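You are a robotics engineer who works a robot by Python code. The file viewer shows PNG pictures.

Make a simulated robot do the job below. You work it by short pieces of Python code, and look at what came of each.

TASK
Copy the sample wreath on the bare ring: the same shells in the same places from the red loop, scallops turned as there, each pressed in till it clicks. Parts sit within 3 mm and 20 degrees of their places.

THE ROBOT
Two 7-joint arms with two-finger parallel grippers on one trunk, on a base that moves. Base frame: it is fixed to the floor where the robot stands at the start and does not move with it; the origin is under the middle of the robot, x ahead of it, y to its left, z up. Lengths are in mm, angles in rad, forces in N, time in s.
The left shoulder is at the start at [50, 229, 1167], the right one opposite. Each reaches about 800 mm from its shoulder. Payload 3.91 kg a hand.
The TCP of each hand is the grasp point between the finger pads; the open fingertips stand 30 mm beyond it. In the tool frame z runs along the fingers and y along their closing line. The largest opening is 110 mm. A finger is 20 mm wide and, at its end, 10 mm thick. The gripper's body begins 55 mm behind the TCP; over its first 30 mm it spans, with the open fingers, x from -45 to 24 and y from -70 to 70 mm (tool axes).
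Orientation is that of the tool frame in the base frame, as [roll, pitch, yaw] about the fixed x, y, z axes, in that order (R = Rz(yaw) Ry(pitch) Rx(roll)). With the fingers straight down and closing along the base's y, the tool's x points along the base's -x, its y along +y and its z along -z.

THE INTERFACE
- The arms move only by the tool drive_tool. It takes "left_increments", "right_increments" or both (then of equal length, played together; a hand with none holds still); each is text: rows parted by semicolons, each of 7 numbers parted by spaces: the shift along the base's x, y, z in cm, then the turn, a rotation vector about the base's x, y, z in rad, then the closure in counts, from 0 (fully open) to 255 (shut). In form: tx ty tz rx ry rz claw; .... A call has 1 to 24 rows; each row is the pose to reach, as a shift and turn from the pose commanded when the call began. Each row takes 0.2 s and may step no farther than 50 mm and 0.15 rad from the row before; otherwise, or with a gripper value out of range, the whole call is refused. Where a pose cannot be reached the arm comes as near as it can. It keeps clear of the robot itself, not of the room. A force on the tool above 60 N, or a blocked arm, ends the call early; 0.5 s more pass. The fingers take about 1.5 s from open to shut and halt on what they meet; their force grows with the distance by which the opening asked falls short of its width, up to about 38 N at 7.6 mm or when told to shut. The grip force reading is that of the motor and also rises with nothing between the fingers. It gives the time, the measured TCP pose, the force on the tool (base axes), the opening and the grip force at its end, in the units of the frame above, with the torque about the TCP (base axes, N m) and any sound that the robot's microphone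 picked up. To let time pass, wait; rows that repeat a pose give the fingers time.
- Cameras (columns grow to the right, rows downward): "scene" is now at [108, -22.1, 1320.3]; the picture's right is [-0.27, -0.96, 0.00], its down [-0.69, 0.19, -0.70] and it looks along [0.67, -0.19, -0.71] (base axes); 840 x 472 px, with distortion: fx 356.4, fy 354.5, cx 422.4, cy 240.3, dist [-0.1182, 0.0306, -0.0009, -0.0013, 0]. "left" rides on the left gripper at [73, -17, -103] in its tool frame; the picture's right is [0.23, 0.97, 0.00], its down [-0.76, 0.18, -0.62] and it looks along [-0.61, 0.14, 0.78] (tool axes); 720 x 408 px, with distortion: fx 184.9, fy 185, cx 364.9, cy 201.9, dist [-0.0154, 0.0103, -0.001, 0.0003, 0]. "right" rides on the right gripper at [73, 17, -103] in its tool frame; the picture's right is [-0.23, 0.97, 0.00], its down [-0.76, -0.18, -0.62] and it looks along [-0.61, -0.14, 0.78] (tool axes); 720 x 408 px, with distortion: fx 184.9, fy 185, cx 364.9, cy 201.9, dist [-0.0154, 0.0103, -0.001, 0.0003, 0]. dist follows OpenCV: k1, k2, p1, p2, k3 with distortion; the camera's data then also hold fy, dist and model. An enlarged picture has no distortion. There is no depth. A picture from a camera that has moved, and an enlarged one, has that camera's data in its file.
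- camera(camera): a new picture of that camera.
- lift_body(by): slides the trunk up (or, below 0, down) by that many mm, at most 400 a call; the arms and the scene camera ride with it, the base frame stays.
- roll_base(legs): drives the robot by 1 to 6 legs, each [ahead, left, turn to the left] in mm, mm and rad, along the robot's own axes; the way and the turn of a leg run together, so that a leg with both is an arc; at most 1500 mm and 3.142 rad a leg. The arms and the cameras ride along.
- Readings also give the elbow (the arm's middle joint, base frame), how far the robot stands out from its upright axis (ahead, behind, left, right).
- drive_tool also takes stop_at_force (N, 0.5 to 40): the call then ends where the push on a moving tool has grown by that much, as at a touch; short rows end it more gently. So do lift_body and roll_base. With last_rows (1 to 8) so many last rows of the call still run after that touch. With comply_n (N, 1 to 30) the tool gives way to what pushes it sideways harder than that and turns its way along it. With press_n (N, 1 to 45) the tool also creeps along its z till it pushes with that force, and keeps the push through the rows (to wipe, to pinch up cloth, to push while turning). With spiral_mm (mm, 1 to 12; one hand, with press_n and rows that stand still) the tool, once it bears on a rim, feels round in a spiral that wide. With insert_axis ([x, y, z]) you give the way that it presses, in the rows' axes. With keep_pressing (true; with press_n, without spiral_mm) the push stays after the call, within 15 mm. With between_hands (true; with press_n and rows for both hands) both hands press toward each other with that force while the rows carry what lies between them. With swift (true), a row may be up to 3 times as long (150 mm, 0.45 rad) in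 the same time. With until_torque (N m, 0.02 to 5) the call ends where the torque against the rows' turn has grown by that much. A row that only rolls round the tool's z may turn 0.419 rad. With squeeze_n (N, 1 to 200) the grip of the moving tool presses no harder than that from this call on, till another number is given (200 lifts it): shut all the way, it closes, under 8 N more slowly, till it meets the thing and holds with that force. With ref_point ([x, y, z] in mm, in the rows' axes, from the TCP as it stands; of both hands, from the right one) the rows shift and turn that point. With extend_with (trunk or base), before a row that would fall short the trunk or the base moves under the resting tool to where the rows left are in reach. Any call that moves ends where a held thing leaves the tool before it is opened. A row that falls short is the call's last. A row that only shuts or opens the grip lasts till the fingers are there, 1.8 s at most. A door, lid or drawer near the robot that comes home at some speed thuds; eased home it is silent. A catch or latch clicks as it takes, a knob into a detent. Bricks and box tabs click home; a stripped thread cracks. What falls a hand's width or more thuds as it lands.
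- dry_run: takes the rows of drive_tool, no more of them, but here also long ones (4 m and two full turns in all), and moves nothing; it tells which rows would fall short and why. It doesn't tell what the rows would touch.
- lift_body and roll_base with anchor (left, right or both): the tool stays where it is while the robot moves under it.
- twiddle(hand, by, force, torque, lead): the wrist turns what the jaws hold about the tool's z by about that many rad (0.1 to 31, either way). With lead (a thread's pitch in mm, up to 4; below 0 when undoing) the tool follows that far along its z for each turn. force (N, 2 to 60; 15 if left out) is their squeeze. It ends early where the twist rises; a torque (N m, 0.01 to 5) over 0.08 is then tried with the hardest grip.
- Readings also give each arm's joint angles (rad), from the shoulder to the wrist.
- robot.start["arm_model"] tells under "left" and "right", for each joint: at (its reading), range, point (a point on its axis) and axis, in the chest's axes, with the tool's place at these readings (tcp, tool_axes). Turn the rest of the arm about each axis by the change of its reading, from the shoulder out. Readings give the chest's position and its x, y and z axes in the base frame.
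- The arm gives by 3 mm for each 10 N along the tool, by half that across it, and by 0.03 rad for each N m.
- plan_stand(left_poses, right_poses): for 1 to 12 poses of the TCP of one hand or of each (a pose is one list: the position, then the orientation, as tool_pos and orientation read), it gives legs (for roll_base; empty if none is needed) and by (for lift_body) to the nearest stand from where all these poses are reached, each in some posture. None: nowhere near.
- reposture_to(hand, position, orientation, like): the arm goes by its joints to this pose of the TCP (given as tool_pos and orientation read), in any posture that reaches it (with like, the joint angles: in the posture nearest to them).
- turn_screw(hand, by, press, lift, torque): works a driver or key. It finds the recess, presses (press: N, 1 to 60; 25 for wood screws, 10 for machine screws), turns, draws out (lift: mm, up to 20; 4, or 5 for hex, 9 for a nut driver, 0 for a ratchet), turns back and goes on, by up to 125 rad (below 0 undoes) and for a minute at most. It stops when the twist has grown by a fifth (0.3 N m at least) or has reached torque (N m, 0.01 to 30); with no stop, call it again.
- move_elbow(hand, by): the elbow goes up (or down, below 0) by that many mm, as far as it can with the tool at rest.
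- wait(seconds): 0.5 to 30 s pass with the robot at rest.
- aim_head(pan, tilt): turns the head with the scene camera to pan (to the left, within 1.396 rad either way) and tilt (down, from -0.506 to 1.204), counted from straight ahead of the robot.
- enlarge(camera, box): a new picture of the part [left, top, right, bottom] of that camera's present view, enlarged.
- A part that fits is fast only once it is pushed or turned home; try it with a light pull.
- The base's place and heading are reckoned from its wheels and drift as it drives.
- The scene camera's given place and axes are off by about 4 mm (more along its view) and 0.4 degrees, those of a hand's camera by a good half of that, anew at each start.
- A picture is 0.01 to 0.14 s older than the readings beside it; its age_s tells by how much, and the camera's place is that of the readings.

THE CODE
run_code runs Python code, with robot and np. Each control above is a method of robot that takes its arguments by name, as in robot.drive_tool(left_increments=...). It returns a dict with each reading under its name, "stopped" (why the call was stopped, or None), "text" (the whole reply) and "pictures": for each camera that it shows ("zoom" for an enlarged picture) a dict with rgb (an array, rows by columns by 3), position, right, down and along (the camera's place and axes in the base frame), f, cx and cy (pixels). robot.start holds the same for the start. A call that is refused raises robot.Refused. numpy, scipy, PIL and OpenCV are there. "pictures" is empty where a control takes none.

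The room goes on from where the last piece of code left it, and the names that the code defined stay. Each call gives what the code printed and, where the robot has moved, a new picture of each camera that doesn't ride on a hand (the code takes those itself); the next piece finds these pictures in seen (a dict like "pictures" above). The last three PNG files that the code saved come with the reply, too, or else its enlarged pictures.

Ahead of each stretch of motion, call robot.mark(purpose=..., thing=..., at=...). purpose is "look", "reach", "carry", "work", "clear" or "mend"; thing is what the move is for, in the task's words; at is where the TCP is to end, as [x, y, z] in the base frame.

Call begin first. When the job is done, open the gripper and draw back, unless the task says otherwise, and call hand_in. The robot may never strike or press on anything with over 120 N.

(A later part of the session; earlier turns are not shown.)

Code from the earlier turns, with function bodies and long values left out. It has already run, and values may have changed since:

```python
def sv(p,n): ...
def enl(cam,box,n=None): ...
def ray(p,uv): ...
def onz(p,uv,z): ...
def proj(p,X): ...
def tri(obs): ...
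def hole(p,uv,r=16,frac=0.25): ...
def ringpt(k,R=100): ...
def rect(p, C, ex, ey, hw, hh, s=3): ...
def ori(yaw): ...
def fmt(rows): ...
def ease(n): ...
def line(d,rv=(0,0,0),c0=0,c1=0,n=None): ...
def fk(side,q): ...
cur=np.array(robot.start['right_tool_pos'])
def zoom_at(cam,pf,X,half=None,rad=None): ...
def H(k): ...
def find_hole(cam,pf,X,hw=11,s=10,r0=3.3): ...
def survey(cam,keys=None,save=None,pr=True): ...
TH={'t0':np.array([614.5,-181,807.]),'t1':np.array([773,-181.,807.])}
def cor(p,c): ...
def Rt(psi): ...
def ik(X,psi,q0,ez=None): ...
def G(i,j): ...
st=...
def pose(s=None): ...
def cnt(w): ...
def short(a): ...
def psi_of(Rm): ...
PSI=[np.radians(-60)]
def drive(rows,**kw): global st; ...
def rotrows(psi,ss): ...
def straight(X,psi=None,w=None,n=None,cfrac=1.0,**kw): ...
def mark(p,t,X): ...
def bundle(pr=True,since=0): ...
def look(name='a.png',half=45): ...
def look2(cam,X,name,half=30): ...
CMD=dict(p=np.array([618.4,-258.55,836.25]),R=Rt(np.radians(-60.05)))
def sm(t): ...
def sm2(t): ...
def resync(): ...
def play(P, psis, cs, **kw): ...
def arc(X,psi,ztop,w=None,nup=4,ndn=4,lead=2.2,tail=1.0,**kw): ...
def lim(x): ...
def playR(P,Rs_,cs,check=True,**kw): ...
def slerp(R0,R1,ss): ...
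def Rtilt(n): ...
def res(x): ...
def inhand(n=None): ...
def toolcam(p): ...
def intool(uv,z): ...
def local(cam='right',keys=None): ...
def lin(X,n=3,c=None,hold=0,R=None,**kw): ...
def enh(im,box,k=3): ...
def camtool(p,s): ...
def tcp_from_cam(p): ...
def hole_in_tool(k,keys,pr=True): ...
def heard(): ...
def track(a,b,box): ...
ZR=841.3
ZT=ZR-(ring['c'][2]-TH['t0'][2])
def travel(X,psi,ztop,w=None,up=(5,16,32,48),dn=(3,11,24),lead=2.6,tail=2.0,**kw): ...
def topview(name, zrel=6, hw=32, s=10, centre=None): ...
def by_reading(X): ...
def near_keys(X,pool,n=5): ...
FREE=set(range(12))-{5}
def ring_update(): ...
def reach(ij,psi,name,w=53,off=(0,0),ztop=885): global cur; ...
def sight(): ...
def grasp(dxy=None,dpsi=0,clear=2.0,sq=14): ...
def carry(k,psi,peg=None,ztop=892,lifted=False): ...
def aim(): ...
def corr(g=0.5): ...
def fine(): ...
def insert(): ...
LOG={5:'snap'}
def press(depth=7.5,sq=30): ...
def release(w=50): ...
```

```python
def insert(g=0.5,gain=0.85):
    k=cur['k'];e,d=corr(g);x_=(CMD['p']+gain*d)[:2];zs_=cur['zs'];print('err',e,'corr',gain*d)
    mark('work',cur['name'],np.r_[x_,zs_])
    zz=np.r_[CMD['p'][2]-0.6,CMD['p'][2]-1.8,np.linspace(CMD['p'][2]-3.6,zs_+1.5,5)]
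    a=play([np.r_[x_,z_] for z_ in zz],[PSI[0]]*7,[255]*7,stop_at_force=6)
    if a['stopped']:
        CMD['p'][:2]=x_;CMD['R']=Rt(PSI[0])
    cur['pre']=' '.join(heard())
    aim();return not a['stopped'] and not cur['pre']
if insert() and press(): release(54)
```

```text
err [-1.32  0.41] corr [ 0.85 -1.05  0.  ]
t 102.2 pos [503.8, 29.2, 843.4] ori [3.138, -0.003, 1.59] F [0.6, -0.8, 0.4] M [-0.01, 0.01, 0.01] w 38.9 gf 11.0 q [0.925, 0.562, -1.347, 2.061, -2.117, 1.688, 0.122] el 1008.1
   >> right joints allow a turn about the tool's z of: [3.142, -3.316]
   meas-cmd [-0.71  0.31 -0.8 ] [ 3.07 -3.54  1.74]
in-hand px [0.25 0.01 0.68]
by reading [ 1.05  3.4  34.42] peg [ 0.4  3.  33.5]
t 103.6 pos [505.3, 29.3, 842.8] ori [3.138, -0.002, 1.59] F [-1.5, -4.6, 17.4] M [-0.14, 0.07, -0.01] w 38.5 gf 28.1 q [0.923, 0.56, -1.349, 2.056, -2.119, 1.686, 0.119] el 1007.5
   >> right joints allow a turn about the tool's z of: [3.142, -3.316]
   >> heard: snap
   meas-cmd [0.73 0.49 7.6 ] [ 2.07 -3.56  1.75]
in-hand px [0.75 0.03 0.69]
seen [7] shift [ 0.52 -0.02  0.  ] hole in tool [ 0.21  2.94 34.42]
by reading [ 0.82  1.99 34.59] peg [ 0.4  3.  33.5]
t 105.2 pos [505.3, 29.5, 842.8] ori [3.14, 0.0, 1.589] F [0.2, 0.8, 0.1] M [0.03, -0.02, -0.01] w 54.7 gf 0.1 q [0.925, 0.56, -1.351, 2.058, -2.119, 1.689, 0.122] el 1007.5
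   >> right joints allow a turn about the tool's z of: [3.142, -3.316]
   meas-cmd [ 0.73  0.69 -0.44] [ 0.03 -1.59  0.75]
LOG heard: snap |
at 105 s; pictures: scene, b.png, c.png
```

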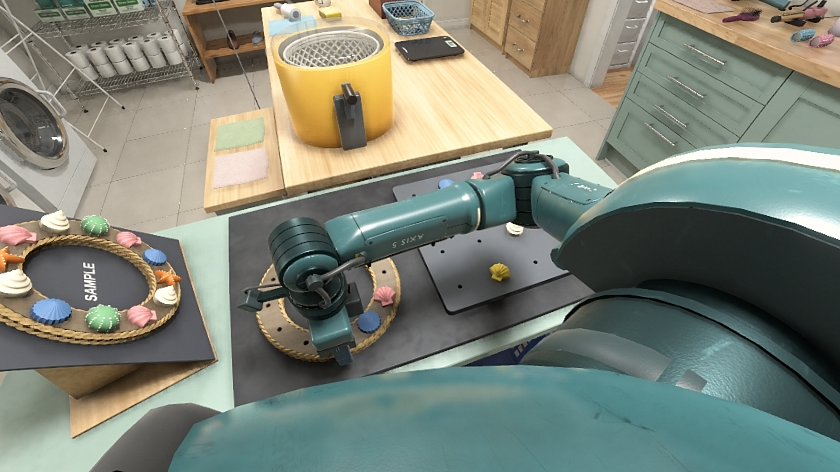

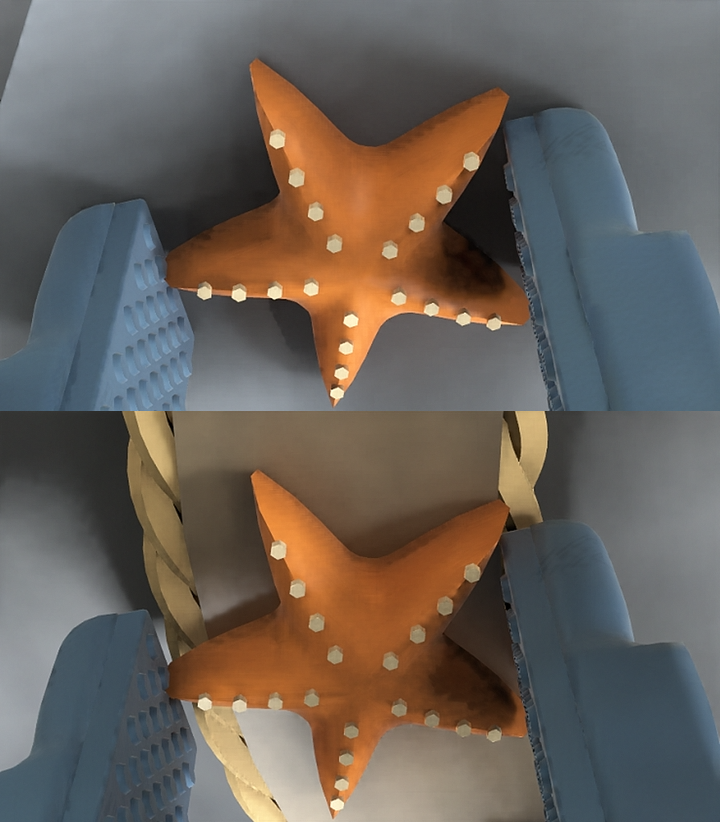

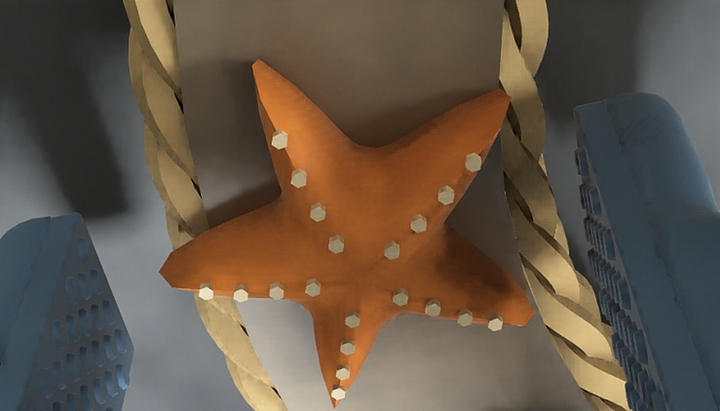

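```python
reach((2,2),-180,'pink scallop',ztop=890);ring_update()
```

```text
t 109.5 pos [698.7, -332.8, 840.0] ori [3.14, 0.005, 0.003] F [0.9, 0.0, -1.1] M [0.0, -0.01, 0.0] w 54.7 gf 0.0 q [0.73, 1.299, -0.976, 1.524, -1.768, 1.344, 0.487] el 1101.1
   >> right joints allow a turn about the tool's z of: [2.443, -3.491]
   meas-cmd [ 0.93  0.23 -0.21] [-1.6  5.   3. ]
seen ['t1'] shift [-2.13  1.03  0.  ] hole in tool [-2.13 -0.77 35.95]
by reading [ 0.03  0.52 36.74]
ring [0, 1, 2, 3, 7, 8, 9, 10, 11] [606.46  30.47] 0.22 0.08
at 110 s; pictures: scene, a.png
```

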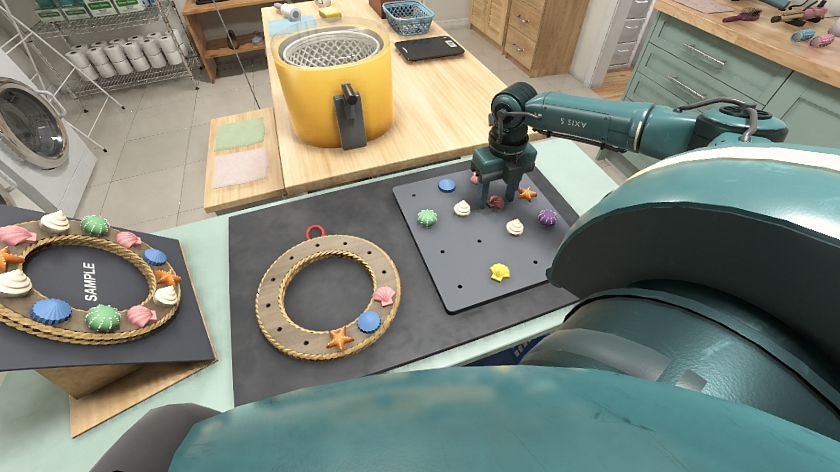

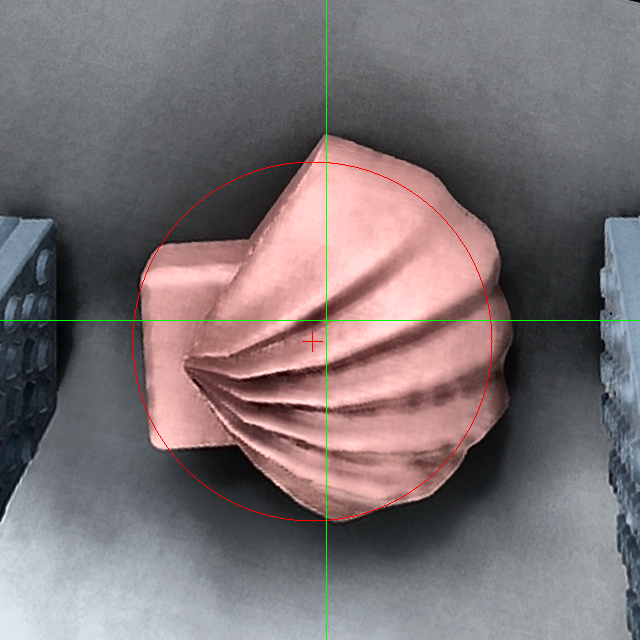

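```python
def by_reading(X):
    T,Rm=pose();Tc,Rc=tcp_from_cam(robot.camera(camera='right')['pictures']['right'])
    return (Rm.T@(X-T)+Rc.T@(X-Tc))/2+[-0.5,0.4,0.7]
def sight():
    X=cur['X'];e=hole_in_tool(X,near_keys(X,list(TH)));r=by_reading(X);print('by reading',r)
    cur['e']=r if e is None else np.r_[(e[:2]+r[:2])/2,r[2]];print('e',cur['e']);topview('a.png',centre=cur['e']);return cur['e']
cur['e'][2]=36.7
grasp(dxy=(-2.4,0.2),dpsi=2.5,clear=2.3)
```

```text
shift [-2.4  0.2  1.7]
t 112.1 pos [694.8, -333.1, 839.1] ori [-3.138, 0.0, 0.044] F [0.1, 0.1, -0.4] M [-0.04, 0.0, -0.01] w 35.6 gf 11.1 q [0.719, 1.311, -0.976, 1.538, -1.761, 1.328, 0.45] el 1102.1
   >> right joints allow a turn about the tool's z of: [2.443, -3.316]
   meas-cmd [-0.57  0.13  0.59] [3.59 0.16 0.37]
seen ['t1'] shift [-2.82  0.65  0.  ] hole in tool [ 0.84 -0.71 34.69]
by reading [ 2.8   0.53 35.67]
e [ 1.82 -0.09 35.67]
at 112 s; pictures: scene, a.png
```

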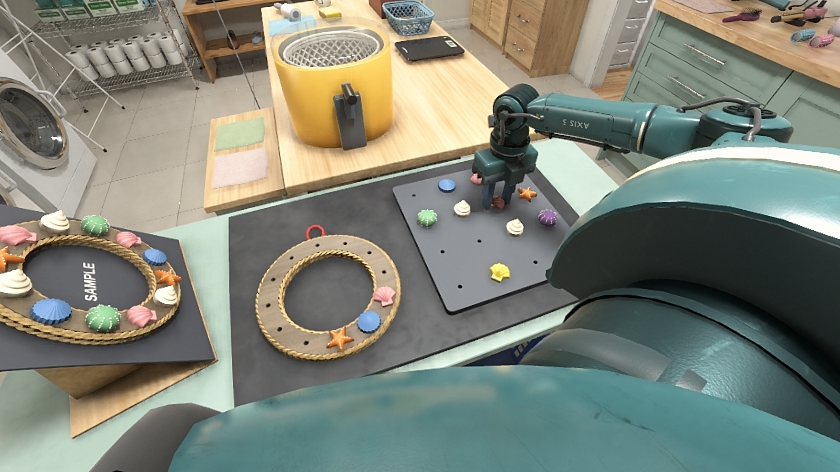

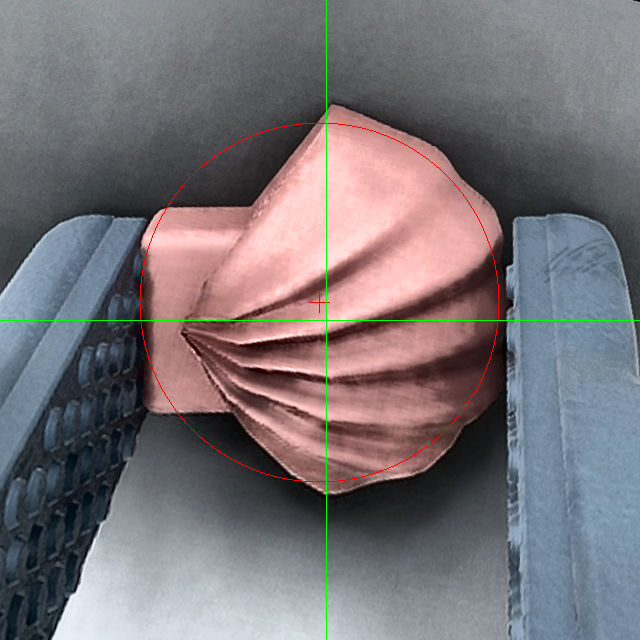

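```python
cur['zg']+=0.4
def carry(k,psi,peg=None,ztop=895,lifted=False):
    cur['k']=k;cur['peg']=np.array(cur['e'] if peg is None else peg,float)
    zs_=cur['zg']+(ZR-ZT);cur['zs']=zs_
    tg=np.r_[H(k)[:2],zs_+16]-Rt(np.radians(psi))@np.r_[cur['peg'][:2]-[-0.5,0.6],0]
    mark('carry',cur['name'],tg-[0,0,16])
    travel(tg,psi,ztop,up=(3,8,15,28,44),lead=3.8)
    TH['g%d%d'%cur['ij']]=G(*cur['ij'])
    return aim()
carry(8,-90,peg=(0.9,0.35,35.0))
```

```text
t 117.1 pos [555.1, 115.4, 860.1] ori [-3.14, -0.003, 1.568] F [-1.2, -0.3, -0.4] M [0.01, 0.02, 0.01] w 35.6 gf 11.2 q [1.063, 0.3, -1.335, 1.686, -2.044, 1.684, 0.037] el 1023.6
   >> right joints allow a turn about the tool's z of: [3.142, -3.142]
   meas-cmd [-1.25 -0.1  -0.4 ] [ 3.    1.59 -2.79]
in-hand px [-1.02  3.07  0.48]
seen [9, 10, 11] shift [-0.2  -0.09 -0.78] hole in tool [ 0.4   1.72 51.  ]
by reading [ 0.42  1.9  51.14] peg [ 0.9   0.35 35.  ]
at 117 s; pictures: scene, b.png
```

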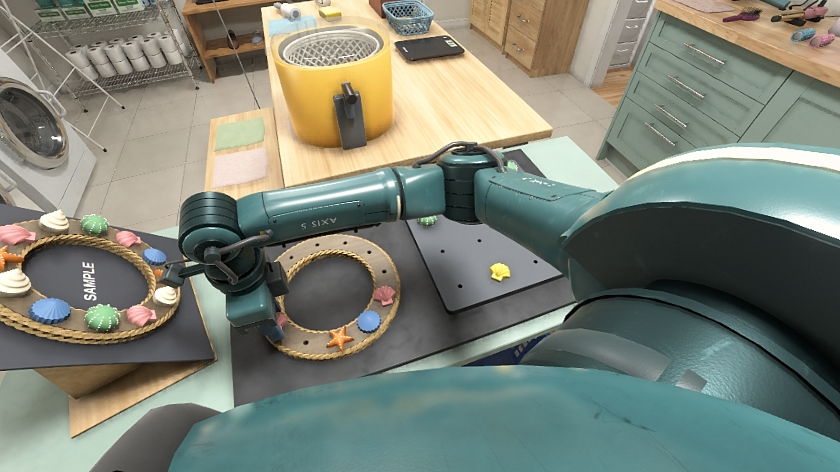

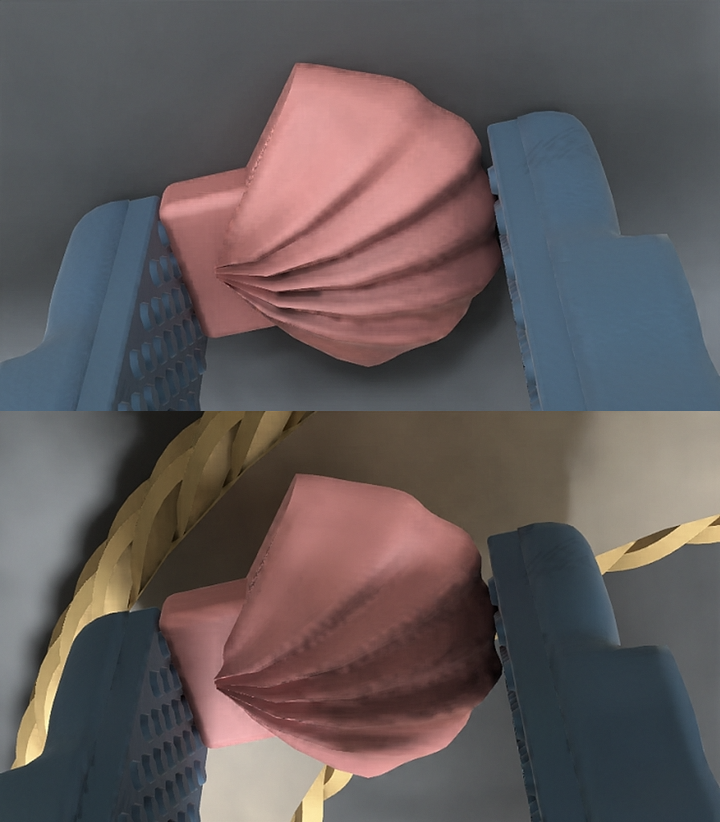

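```python
if insert() and press(): release()
```

```text
err [-0.5   1.37] corr [ 0.63 -0.47  0.  ]
t 118.9 pos [556.7, 115.7, 846.1] ori [-3.14, -0.003, 1.568] F [-0.2, 1.0, 0.1] M [-0.02, 0.01, 0.02] w 35.6 gf 11.6 q [1.045, 0.302, -1.353, 1.665, -2.063, 1.655, 0.024] el 1019.2
   >> right joints allow a turn about the tool's z of: [3.316, -3.142]
   meas-cmd [-0.29  0.67  0.1 ] [ 3.    1.59 -2.79]
in-hand px [-1.06  3.05  0.47]
seen [9, 10, 11] shift [ 0.58 -1.21 -0.9 ] hole in tool [ 0.72  0.28 37.11]
by reading [ 1.01 -0.03 37.14] peg [ 0.9   0.35 35.  ]
t 120.3 pos [555.4, 115.5, 843.0] ori [-3.14, -0.003, 1.568] F [-1.6, -3.0, 12.6] M [-0.08, 0.12, 0.02] w 35.1 gf 28.6 q [1.042, 0.3, -1.356, 1.658, -2.068, 1.648, 0.019] el 1020.3
   >> right joints allow a turn about the tool's z of: [3.316, -3.142]
   >> heard: snap
   meas-cmd [-1.57  0.37  6.  ] [ 3.    1.59 -2.79]
in-hand px [-0.95  2.67  0.5 ]
seen [9, 10, 11] shift [-0.06 -0.59  0.19] hole in tool [ 1.06  0.7  34.15]
by reading [ 0.98  1.16 34.65] peg [ 0.9   0.35 35.  ]
t 122.0 pos [555.3, 115.5, 842.7] ori [-3.142, -0.001, 1.568] F [-0.4, 0.4, -0.1] M [0.03, -0.01, 0.0] w 50.0 gf 0.0 q [1.042, 0.3, -1.358, 1.662, -2.068, 1.649, 0.024] el 1020.3
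   >> right joints allow a turn about the tool's z of: [3.316, -3.142]
   meas-cmd [-1.67  0.37 -0.49] [ 1.   -0.41 -2.8 ]
LOG heard: snap |
at 122 s; pictures: scene, b.png, c.png
```

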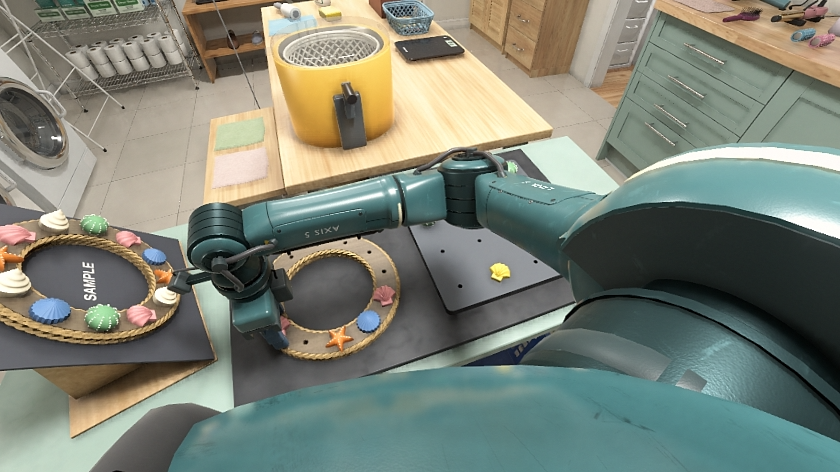

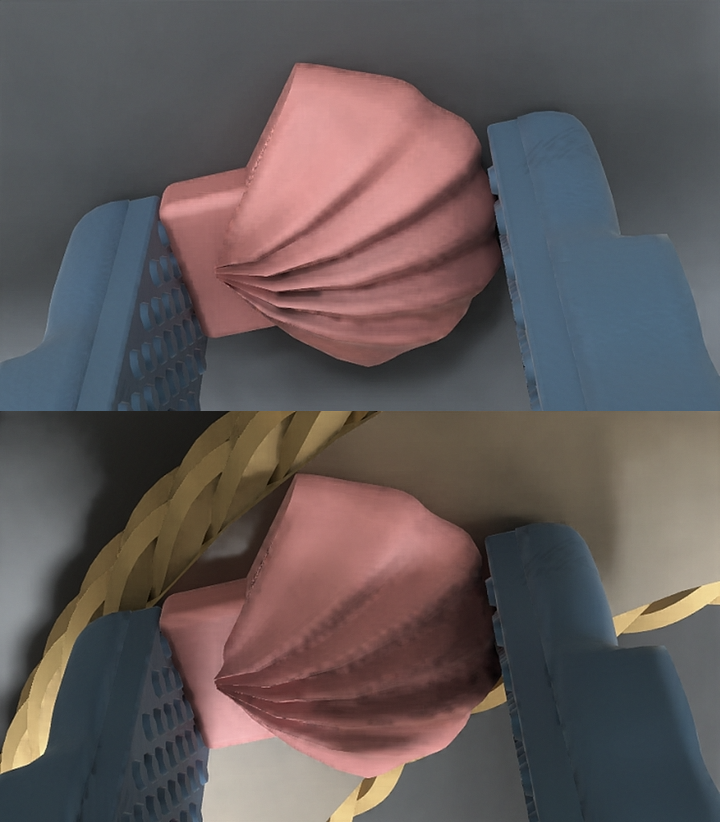

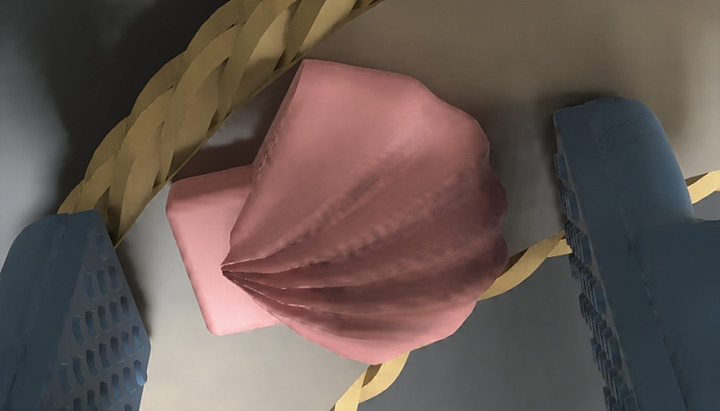

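```python
reach((3,2),-98,'pink scallop',ztop=890);ring_update();local('scene',list(TH))
X=np.r_[H(1)[:2],860]-CMD['p']
print(robot.dry_run(right_increments=fmt([np.r_[0,0,5,0,0,0,130],np.r_[X[:2]/20,5,0,0,np.radians(-86),130],np.r_[X/10,0,0,np.radians(-172),130]]))['text'])
```

```text
t 126.7 pos [777.9, -331.5, 840.1] ori [3.14, -0.001, 1.434] F [0.9, 1.0, 0.1] M [-0.01, -0.01, 0.02] w 53.0 gf 0.0 q [1.004, 1.066, -1.124, 1.105, -1.782, 1.398, -1.127] el 1085.0
   >> right joints allow a turn about the tool's z of: [4.189, -1.745]
   meas-cmd [ 0.13  1.53 -0.11] [ 0.77 -1.72  2.83]
seen ['g22', 'g11', 'g02'] shift [-1.62 -0.97 -0.02] hole in tool [-1.53 -0.07 36.14]
by reading [-1.45  1.11 36.88]
e [-1.49  0.52 36.88]
ring [0, 1, 2, 3, 7, 9, 10, 11] [607.17  30.65] 0.0 0.09
scene hole errors {'t0': array([ 0.09, -0.01]), 't1': array([ 0.05, -0.06]), 'g11': array([0.18, 0.03]), 'g00': array([0.02, 0.06]), 'g02': array([-0.05, -0.1 ]), 'g22': array([-0.02, -0.05])}
every row is in reach
at 127 s; pictures: scene, a.png
```

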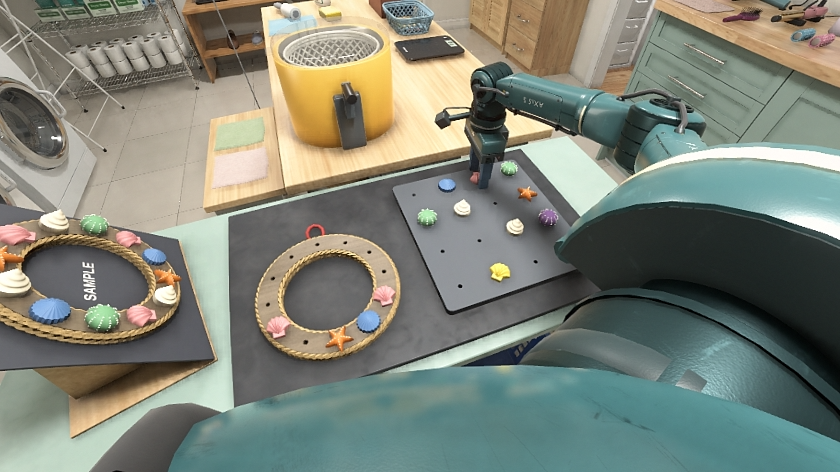

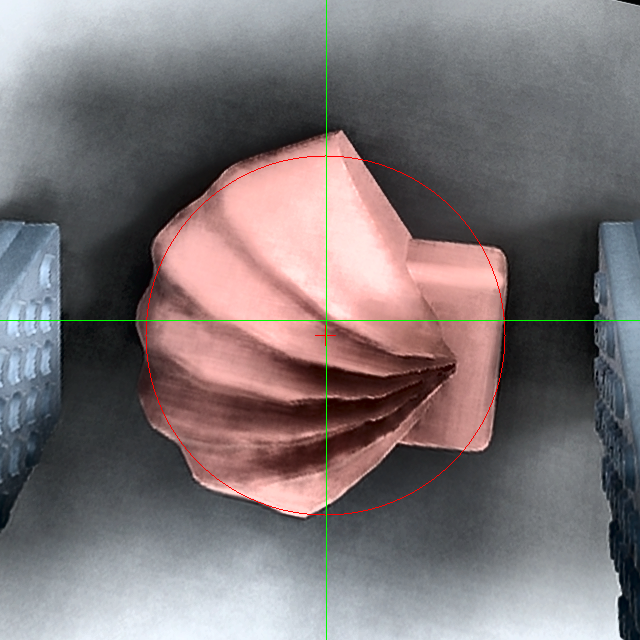

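```python
grasp(dxy=(-1.4,-0.5),dpsi=-4.3,clear=2.3)
```

```text
shift [-1.4  -0.5   1.88]
t 129.7 pos [777.4, -334.8, 838.7] ori [3.141, 0.001, 1.359] F [-0.4, -0.5, 0.6] M [0.0, 0.01, -0.02] w 35.7 gf 10.9 q [0.998, 1.066, -1.122, 1.098, -1.782, 1.396, -1.063] el 1085.0
   >> right joints allow a turn about the tool's z of: [4.014, -1.92]
   meas-cmd [ 0.32 -0.46  0.37] [-1.1  -0.37  2.88]
seen ['g22', 'g11', 'g02'] shift [-2.2  -1.44 -1.44] hole in tool [ 0.59 -0.2  34.5 ]
by reading [ 1.66  1.21 34.65]
e [ 1.12  0.5  34.65]
at 130 s; pictures: scene, a.png
```

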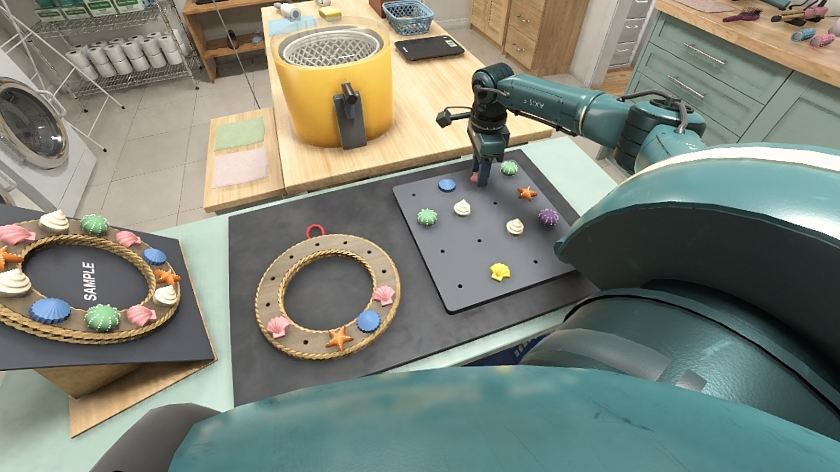

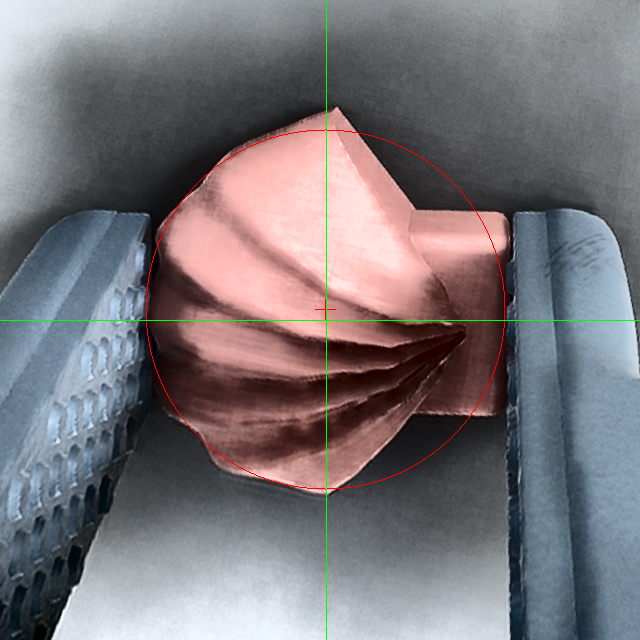

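```python
carry(1,-268.7,peg=(0.6,0.6,34.5))
```

```text
t 134.9 pos [693.7, -17.7, 858.4] ori [3.14, -0.002, -1.548] F [-0.3, -0.6, 0.5] M [0.03, -0.01, 0.0] w 35.7 gf 11.2 q [0.96, 0.569, -1.031, 1.504, -2.089, 1.695, 2.618] el 1019.5
   >> right joints allow a turn about the tool's z of: [0.698, -5.76]
   meas-cmd [-0.08  0.57 -1.52] [-2.04  1.55  0.11]
in-hand px [-0.88  1.14  0.71]
seen [0, 2, 3] shift [-0.55  0.45  0.75] hole in tool [ 0.82  1.44 49.12]
by reading [ 0.93  0.78 50.12] peg [ 0.6  0.6 34.5]
at 135 s; pictures: scene, b.png
```

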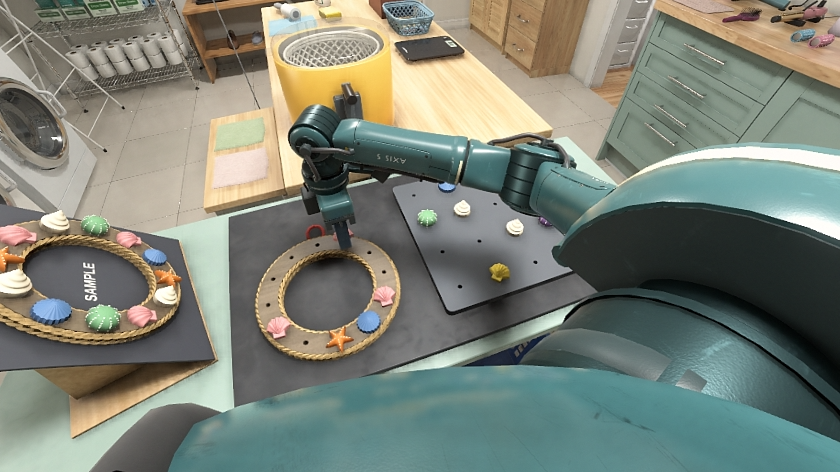

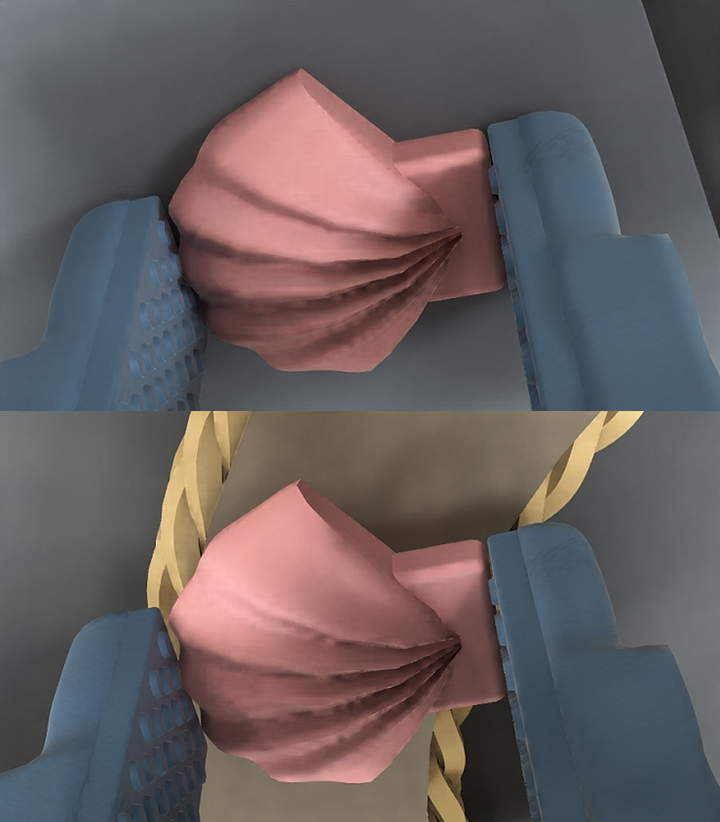

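```python
if insert() and press(8.5) and release():
    reach((2,0),-225,'green urchin');ring_update()
```

```text
err [0.22 0.84] corr [-0.74  0.04  0.  ]
t 136.7 pos [694.3, -18.5, 844.9] ori [3.139, -0.001, -1.545] F [-0.1, 0.4, -0.9] M [0.0, 0.01, -0.03] w 35.7 gf 11.8 q [0.941, 0.565, -1.042, 1.489, -2.105, 1.667, 2.608] el 1017.9
   >> right joints allow a turn about the tool's z of: [0.698, -5.76]
   meas-cmd [ 1.26 -0.27 -0.52] [-1.06  2.57  3.11]
in-hand px [-1.16  1.14  0.73]
seen [0, 2, 3] shift [-1.1  -0.02 -0.45] hole in tool [ 0.76  0.72 35.64]
by reading [ 0.29  0.42 36.03] peg [ 0.6  0.6 34.5]
t 138.1 pos [693.8, -18.1, 842.4] ori [-3.139, 0.0, -1.555] F [-1.7, -5.1, 16.0] M [-0.14, 0.01, -0.04] w 35.4 gf 29.1 q [0.937, 0.564, -1.042, 1.484, -2.11, 1.662, 2.613] el 1015.3
   >> right joints allow a turn about the tool's z of: [0.873, -5.76]
   >> heard: snap
   meas-cmd [0.77 0.09 6.98] [ 0.05 -2.59 -6.89]
in-hand px [-1.45  1.04  0.73]
seen [0, 2, 3] shift [-1.47  0.54 -0.91] hole in tool [ 0.25  0.94 34.24]
by reading [ 0.54  0.19 33.85] peg [ 0.6  0.6 34.5]
t 139.6 pos [692.0, -17.5, 842.9] ori [-3.14, -0.004, -1.546] F [0.4, -0.1, 0.6] M [0.0, 0.02, 0.0] w 50.2 gf 0.2 q [0.935, 0.564, -1.045, 1.491, -2.112, 1.662, 2.613] el 1015.3
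   >> right joints allow a turn about the tool's z of: [0.698, -5.76]
   meas-cmd [-1.03  0.69 -0.02] [-3.96 -1.69  2.11]
LOG heard: snap | 
t 142.5 pos [698.2, -183.2, 839.1] ori [-3.141, 0.001, -0.787] F [0.0, 0.1, 0.2] M [0.05, 0.03, 0.01] w 53.1 gf 0.1 q [0.84, 1.005, -1.016, 1.63, -1.941, 1.504, 1.623] el 1056.8
   >> right joints allow a turn about the tool's z of: [1.396, -4.538]
   meas-cmd [ 0.44 -0.17 -1.11] [ 1.13  0.29 -1.6 ]
seen ['t1', 'g11'] shift [-1.99  1.33 -0.5 ] hole in tool [-1.71  1.37 35.23]
by reading [-0.38  0.95 35.69]
e [-1.04  1.16 35.69]
ring [0, 2, 3, 7, 9, 10, 11] [607.15  30.81] 0.02 0.11
at 142 s; pictures: scene, b.png, c.png, a.png
```

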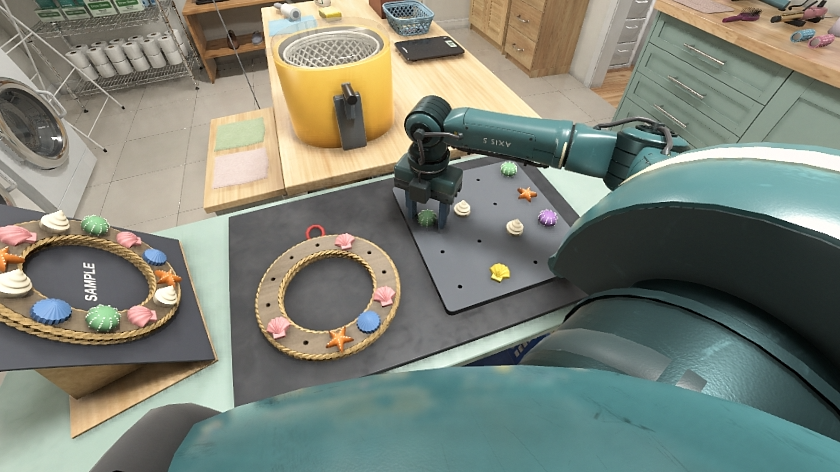

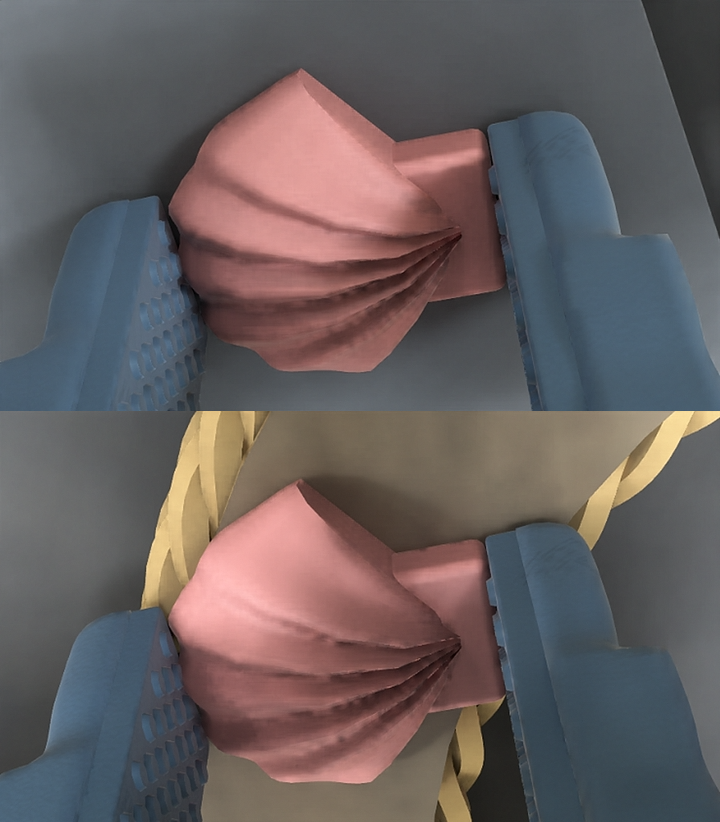

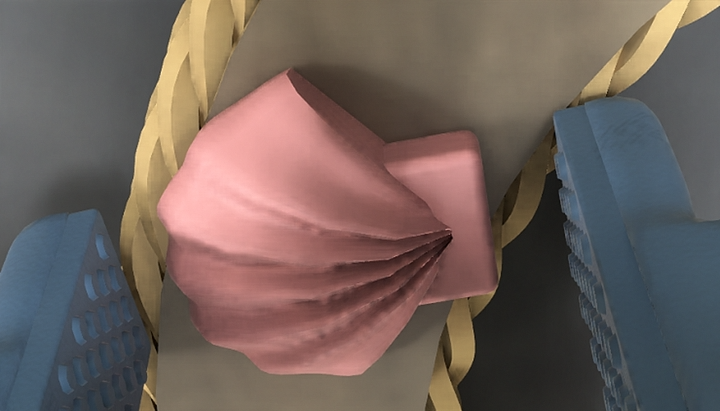

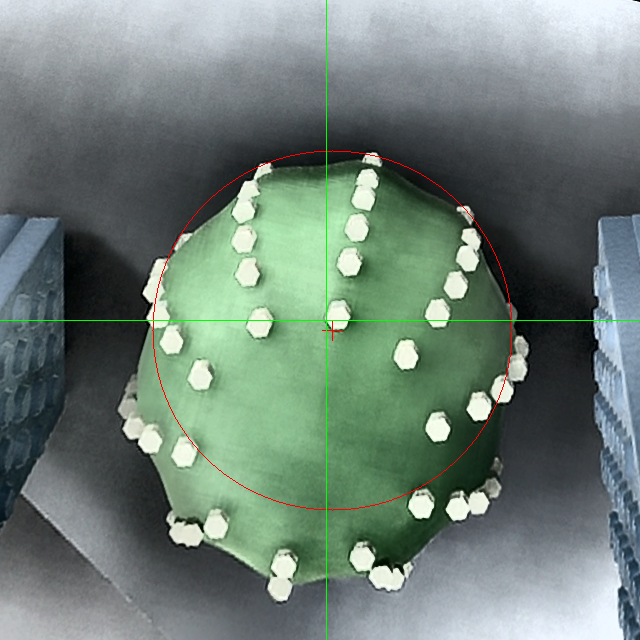

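```python
grasp(dxy=(-1.6,0.5),clear=2.2)
```

```text
shift [-1.6   0.5   0.79]
t 144.7 pos [696.2, -183.0, 838.7] ori [-3.141, 0.001, -0.787] F [0.9, -0.1, -0.8] M [-0.01, 0.01, -0.02] w 34.6 gf 11.2 q [0.836, 1.009, -1.016, 1.639, -1.943, 1.504, 1.63] el 1056.8
   >> right joints allow a turn about the tool's z of: [1.396, -4.538]
   meas-cmd [-0.07 -0.74 -0.72] [ 1.13  0.29 -1.6 ]
seen ['t0', 't1', 'g11'] shift [-1.79  0.13 -0.27] hole in tool [-0.02  0.57 34.98]
by reading [ 0.75 -0.43 35.48]
e [ 0.37  0.07 35.48]
at 145 s; pictures: scene, a.png
```

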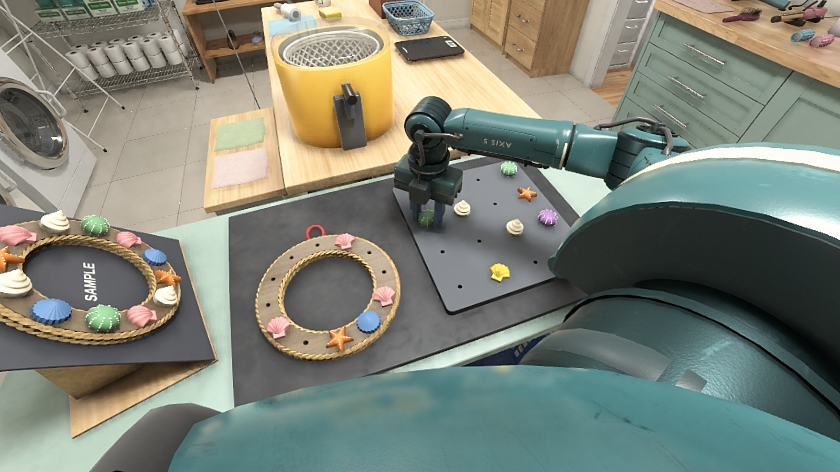

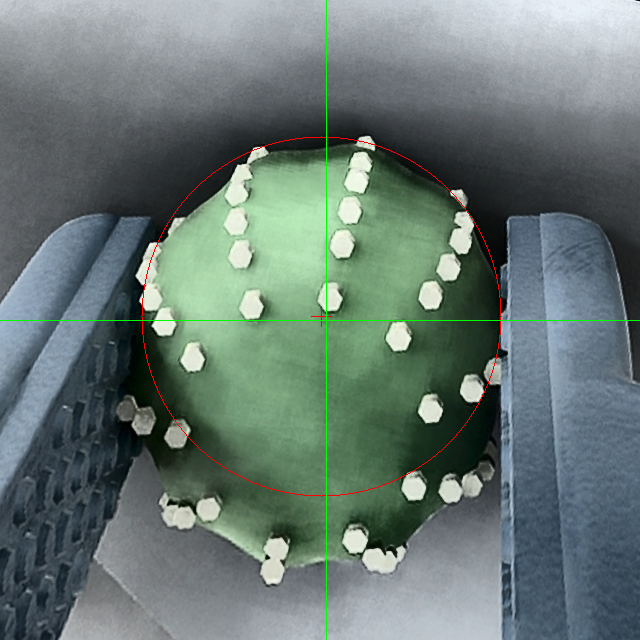

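```python
carry(3,-180,peg=(0.2,0.55,35.0))
```

```text
t 147.8 pos [605.5, -68.2, 861.2] ori [3.141, 0.002, -0.001] F [-0.1, 0.2, -0.6] M [-0.01, 0.0, 0.0] w 34.6 gf 11.5 q [0.895, 0.852, -1.131, 1.95, -2.0, 1.637, 1.293] el 1037.2
   >> right joints allow a turn about the tool's z of: [1.92, -4.363]
   meas-cmd [-1.    1.07  0.19] [-0.59  2.   -1.  ]
in-hand px [0.57 0.3  0.86]
seen [2, 0, 11, 10] shift [-1.22  0.28 -0.22] hole in tool [ 0.2   1.15 50.41]
by reading [ 1.11  1.61 51.67] peg [ 0.2   0.55 35.  ]
at 148 s; pictures: scene, b.png
```

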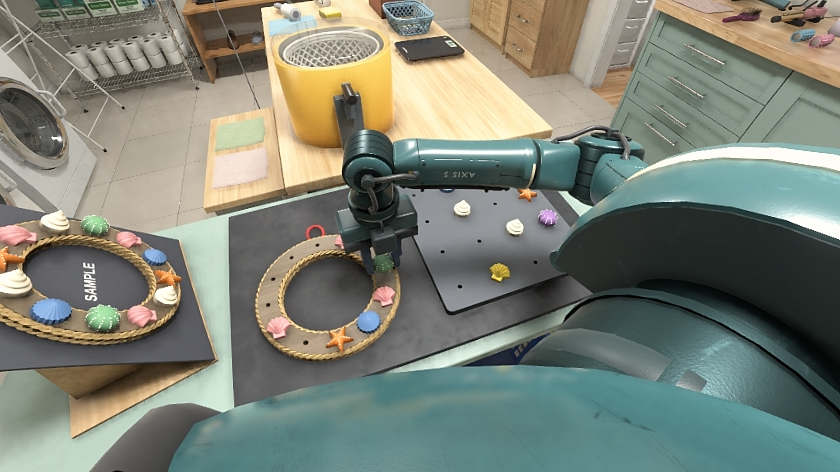

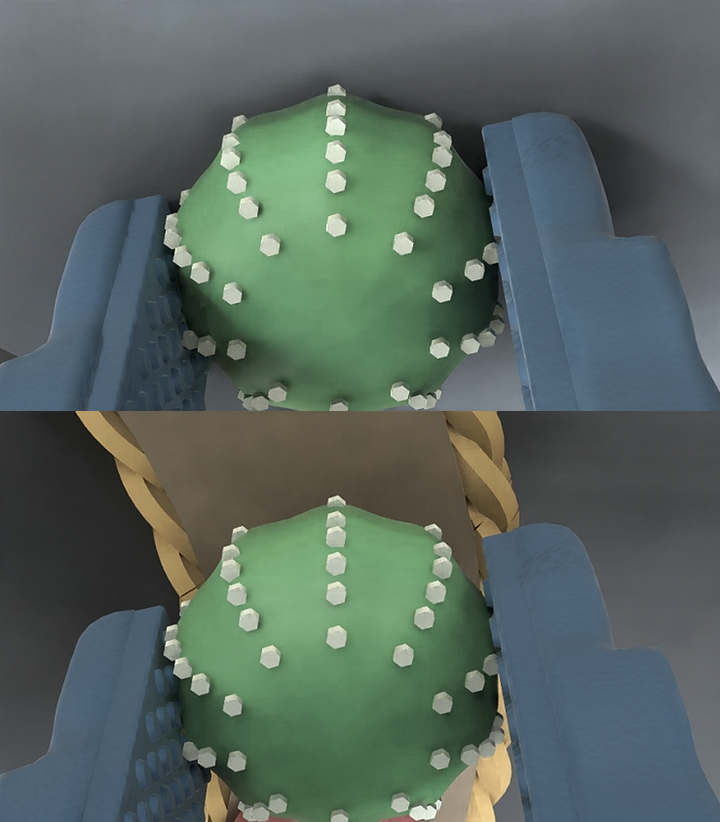

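```python
cur['zs']-=0.6
if insert() and press(8.5) and release():
    reach((2,1),-165,'white spiral shell',ztop=890);ring_update()
```

```text
err [0.  0.6] corr [-0.42 -0.05  0.  ]
t 149.7 pos [606.4, -69.4, 845.1] ori [-3.14, 0.004, 0.001] F [-0.5, -0.6, 0.1] M [-0.01, 0.0, 0.02] w 34.6 gf 11.5 q [0.873, 0.845, -1.145, 1.927, -2.026, 1.606, 1.283] el 1035.7
   >> right joints allow a turn about the tool's z of: [1.92, -4.363]
   meas-cmd [ 0.33 -0.07 -0.81] [1.59 4.   1.  ]
in-hand px [0.42 0.52 0.87]
seen [2, 0, 11] shift [-0.12  0.99 -1.09] hole in tool [-0.09  1.18 35.92]
by reading [-0.02  1.42 35.94] peg [ 0.2   0.55 35.  ]
t 151.1 pos [605.7, -70.3, 844.4] ori [-3.14, 0.002, -0.001] F [-3.4, -3.6, 18.0] M [-0.1, 0.11, -0.01] w 34.0 gf 28.3 q [0.869, 0.845, -1.147, 1.922, -2.03, 1.6, 1.278] el 1032.5
   >> right joints allow a turn about the tool's z of: [2.094, -4.363]
   >> heard: snap
   meas-cmd [-0.32 -0.91  8.49] [ 1.59  2.   -1.  ]
in-hand px [ 0.4  -0.13  0.89]
seen [2, 0, 11] shift [-1.5   0.16  0.33] hole in tool [-0.12  0.63 34.63]
by reading [ 0.98  0.28 35.66] peg [ 0.2   0.55 35.  ]
t 152.8 pos [605.6, -70.5, 844.7] ori [3.141, 0.002, -0.001] F [0.7, -0.4, 1.0] M [0.0, 0.03, 0.0] w 50.2 gf 0.1 q [0.869, 0.846, -1.145, 1.929, -2.03, 1.604, 1.283] el 1032.5
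   >> right joints allow a turn about the tool's z of: [1.92, -4.363]
   meas-cmd [-0.42 -1.11  0.52] [-0.59  2.   -1.  ]
LOG heard: snap | 
t 155.6 pos [698.6, -257.7, 841.3] ori [-3.14, -0.003, 0.258] F [-0.4, -0.6, -1.0] M [-0.03, 0.0, 0.03] w 53.1 gf 0.0 q [0.824, 1.183, -1.045, 1.613, -1.841, 1.401, 0.428] el 1085.7
   >> right joints allow a turn about the tool's z of: [2.618, -3.316]
   meas-cmd [0.83 0.33 1.09] [ 2.31 -2.49 -3.8 ]
seen ['g20', 'g22', 'g32', 't1'] shift [-1.77  0.06  0.94] hole in tool [-1.79 -0.03 36.22]
by reading [-1.05  0.72 38.01]
e [-1.42  0.35 38.01]
ring [0, 2, 7, 9, 10, 11] [607.14  30.78] 0.06 0.09
at 156 s; pictures: scene, b.png, c.png, a.png
```

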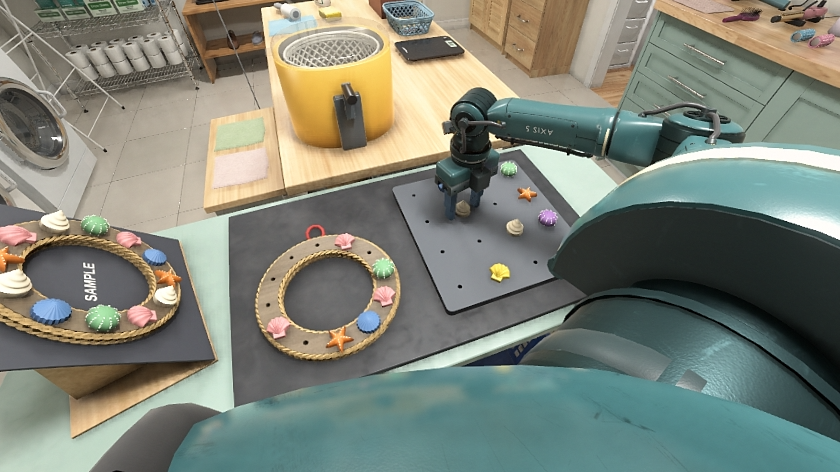

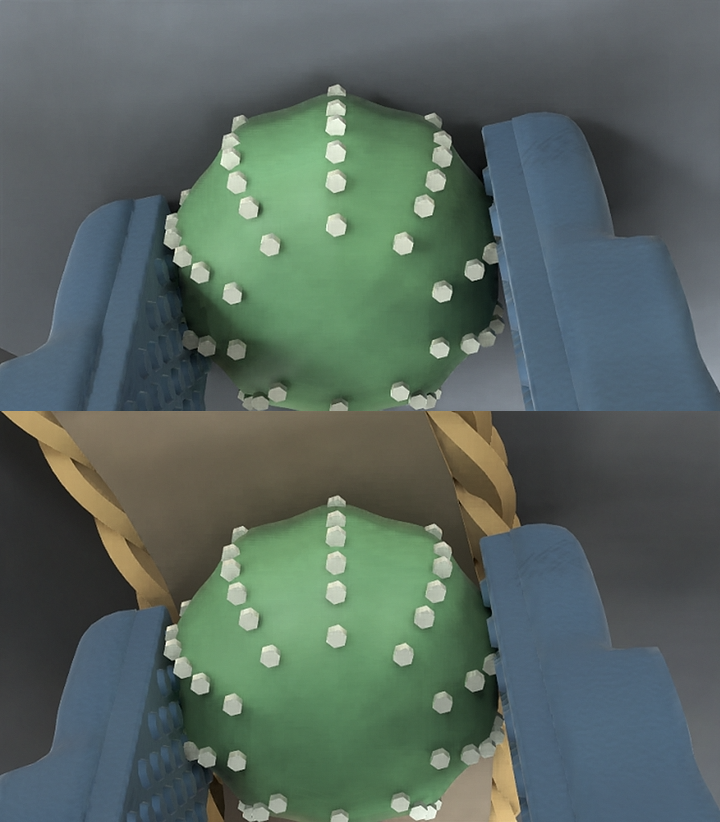

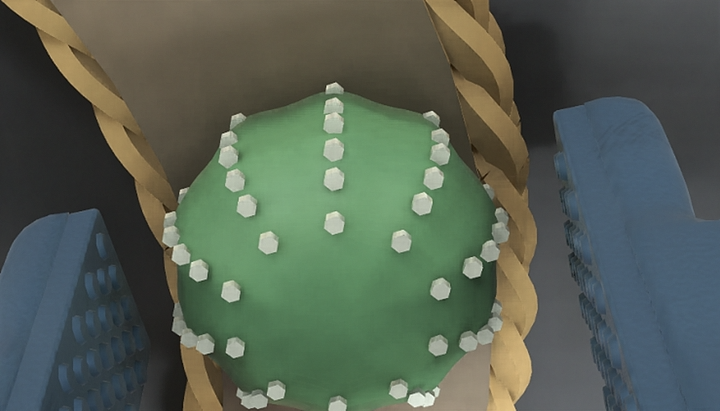

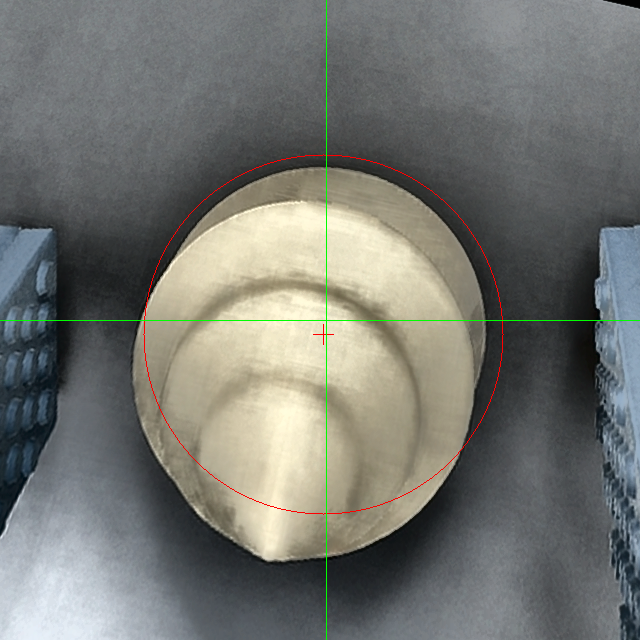

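```python
cur['e'][2]=36.7
grasp(dxy=(-1.7,-0.8),clear=2.1)
```

```text
shift [-1.7 -0.8  1.9]
t 158.5 pos [696.4, -256.5, 836.8] ori [-3.142, -0.003, 0.258] F [-0.7, 0.6, 0.4] M [0.02, -0.03, 0.01] w 31.3 gf 11.4 q [0.817, 1.185, -1.047, 1.62, -1.845, 1.396, 0.435] el 1085.7
   >> right joints allow a turn about the tool's z of: [2.618, -3.316]
   meas-cmd [ 0.48  1.2  -1.51] [ 0.38 -3.   -3.8 ]
seen ['g20', 'g22', 'g32', 't1'] shift [-1.3  -0.58 -0.33] hole in tool [ 0.06  1.36 33.53]
by reading [ 0.65  1.87 33.78]
e [ 0.35  1.62 33.78]
at 159 s; pictures: scene, a.png
```

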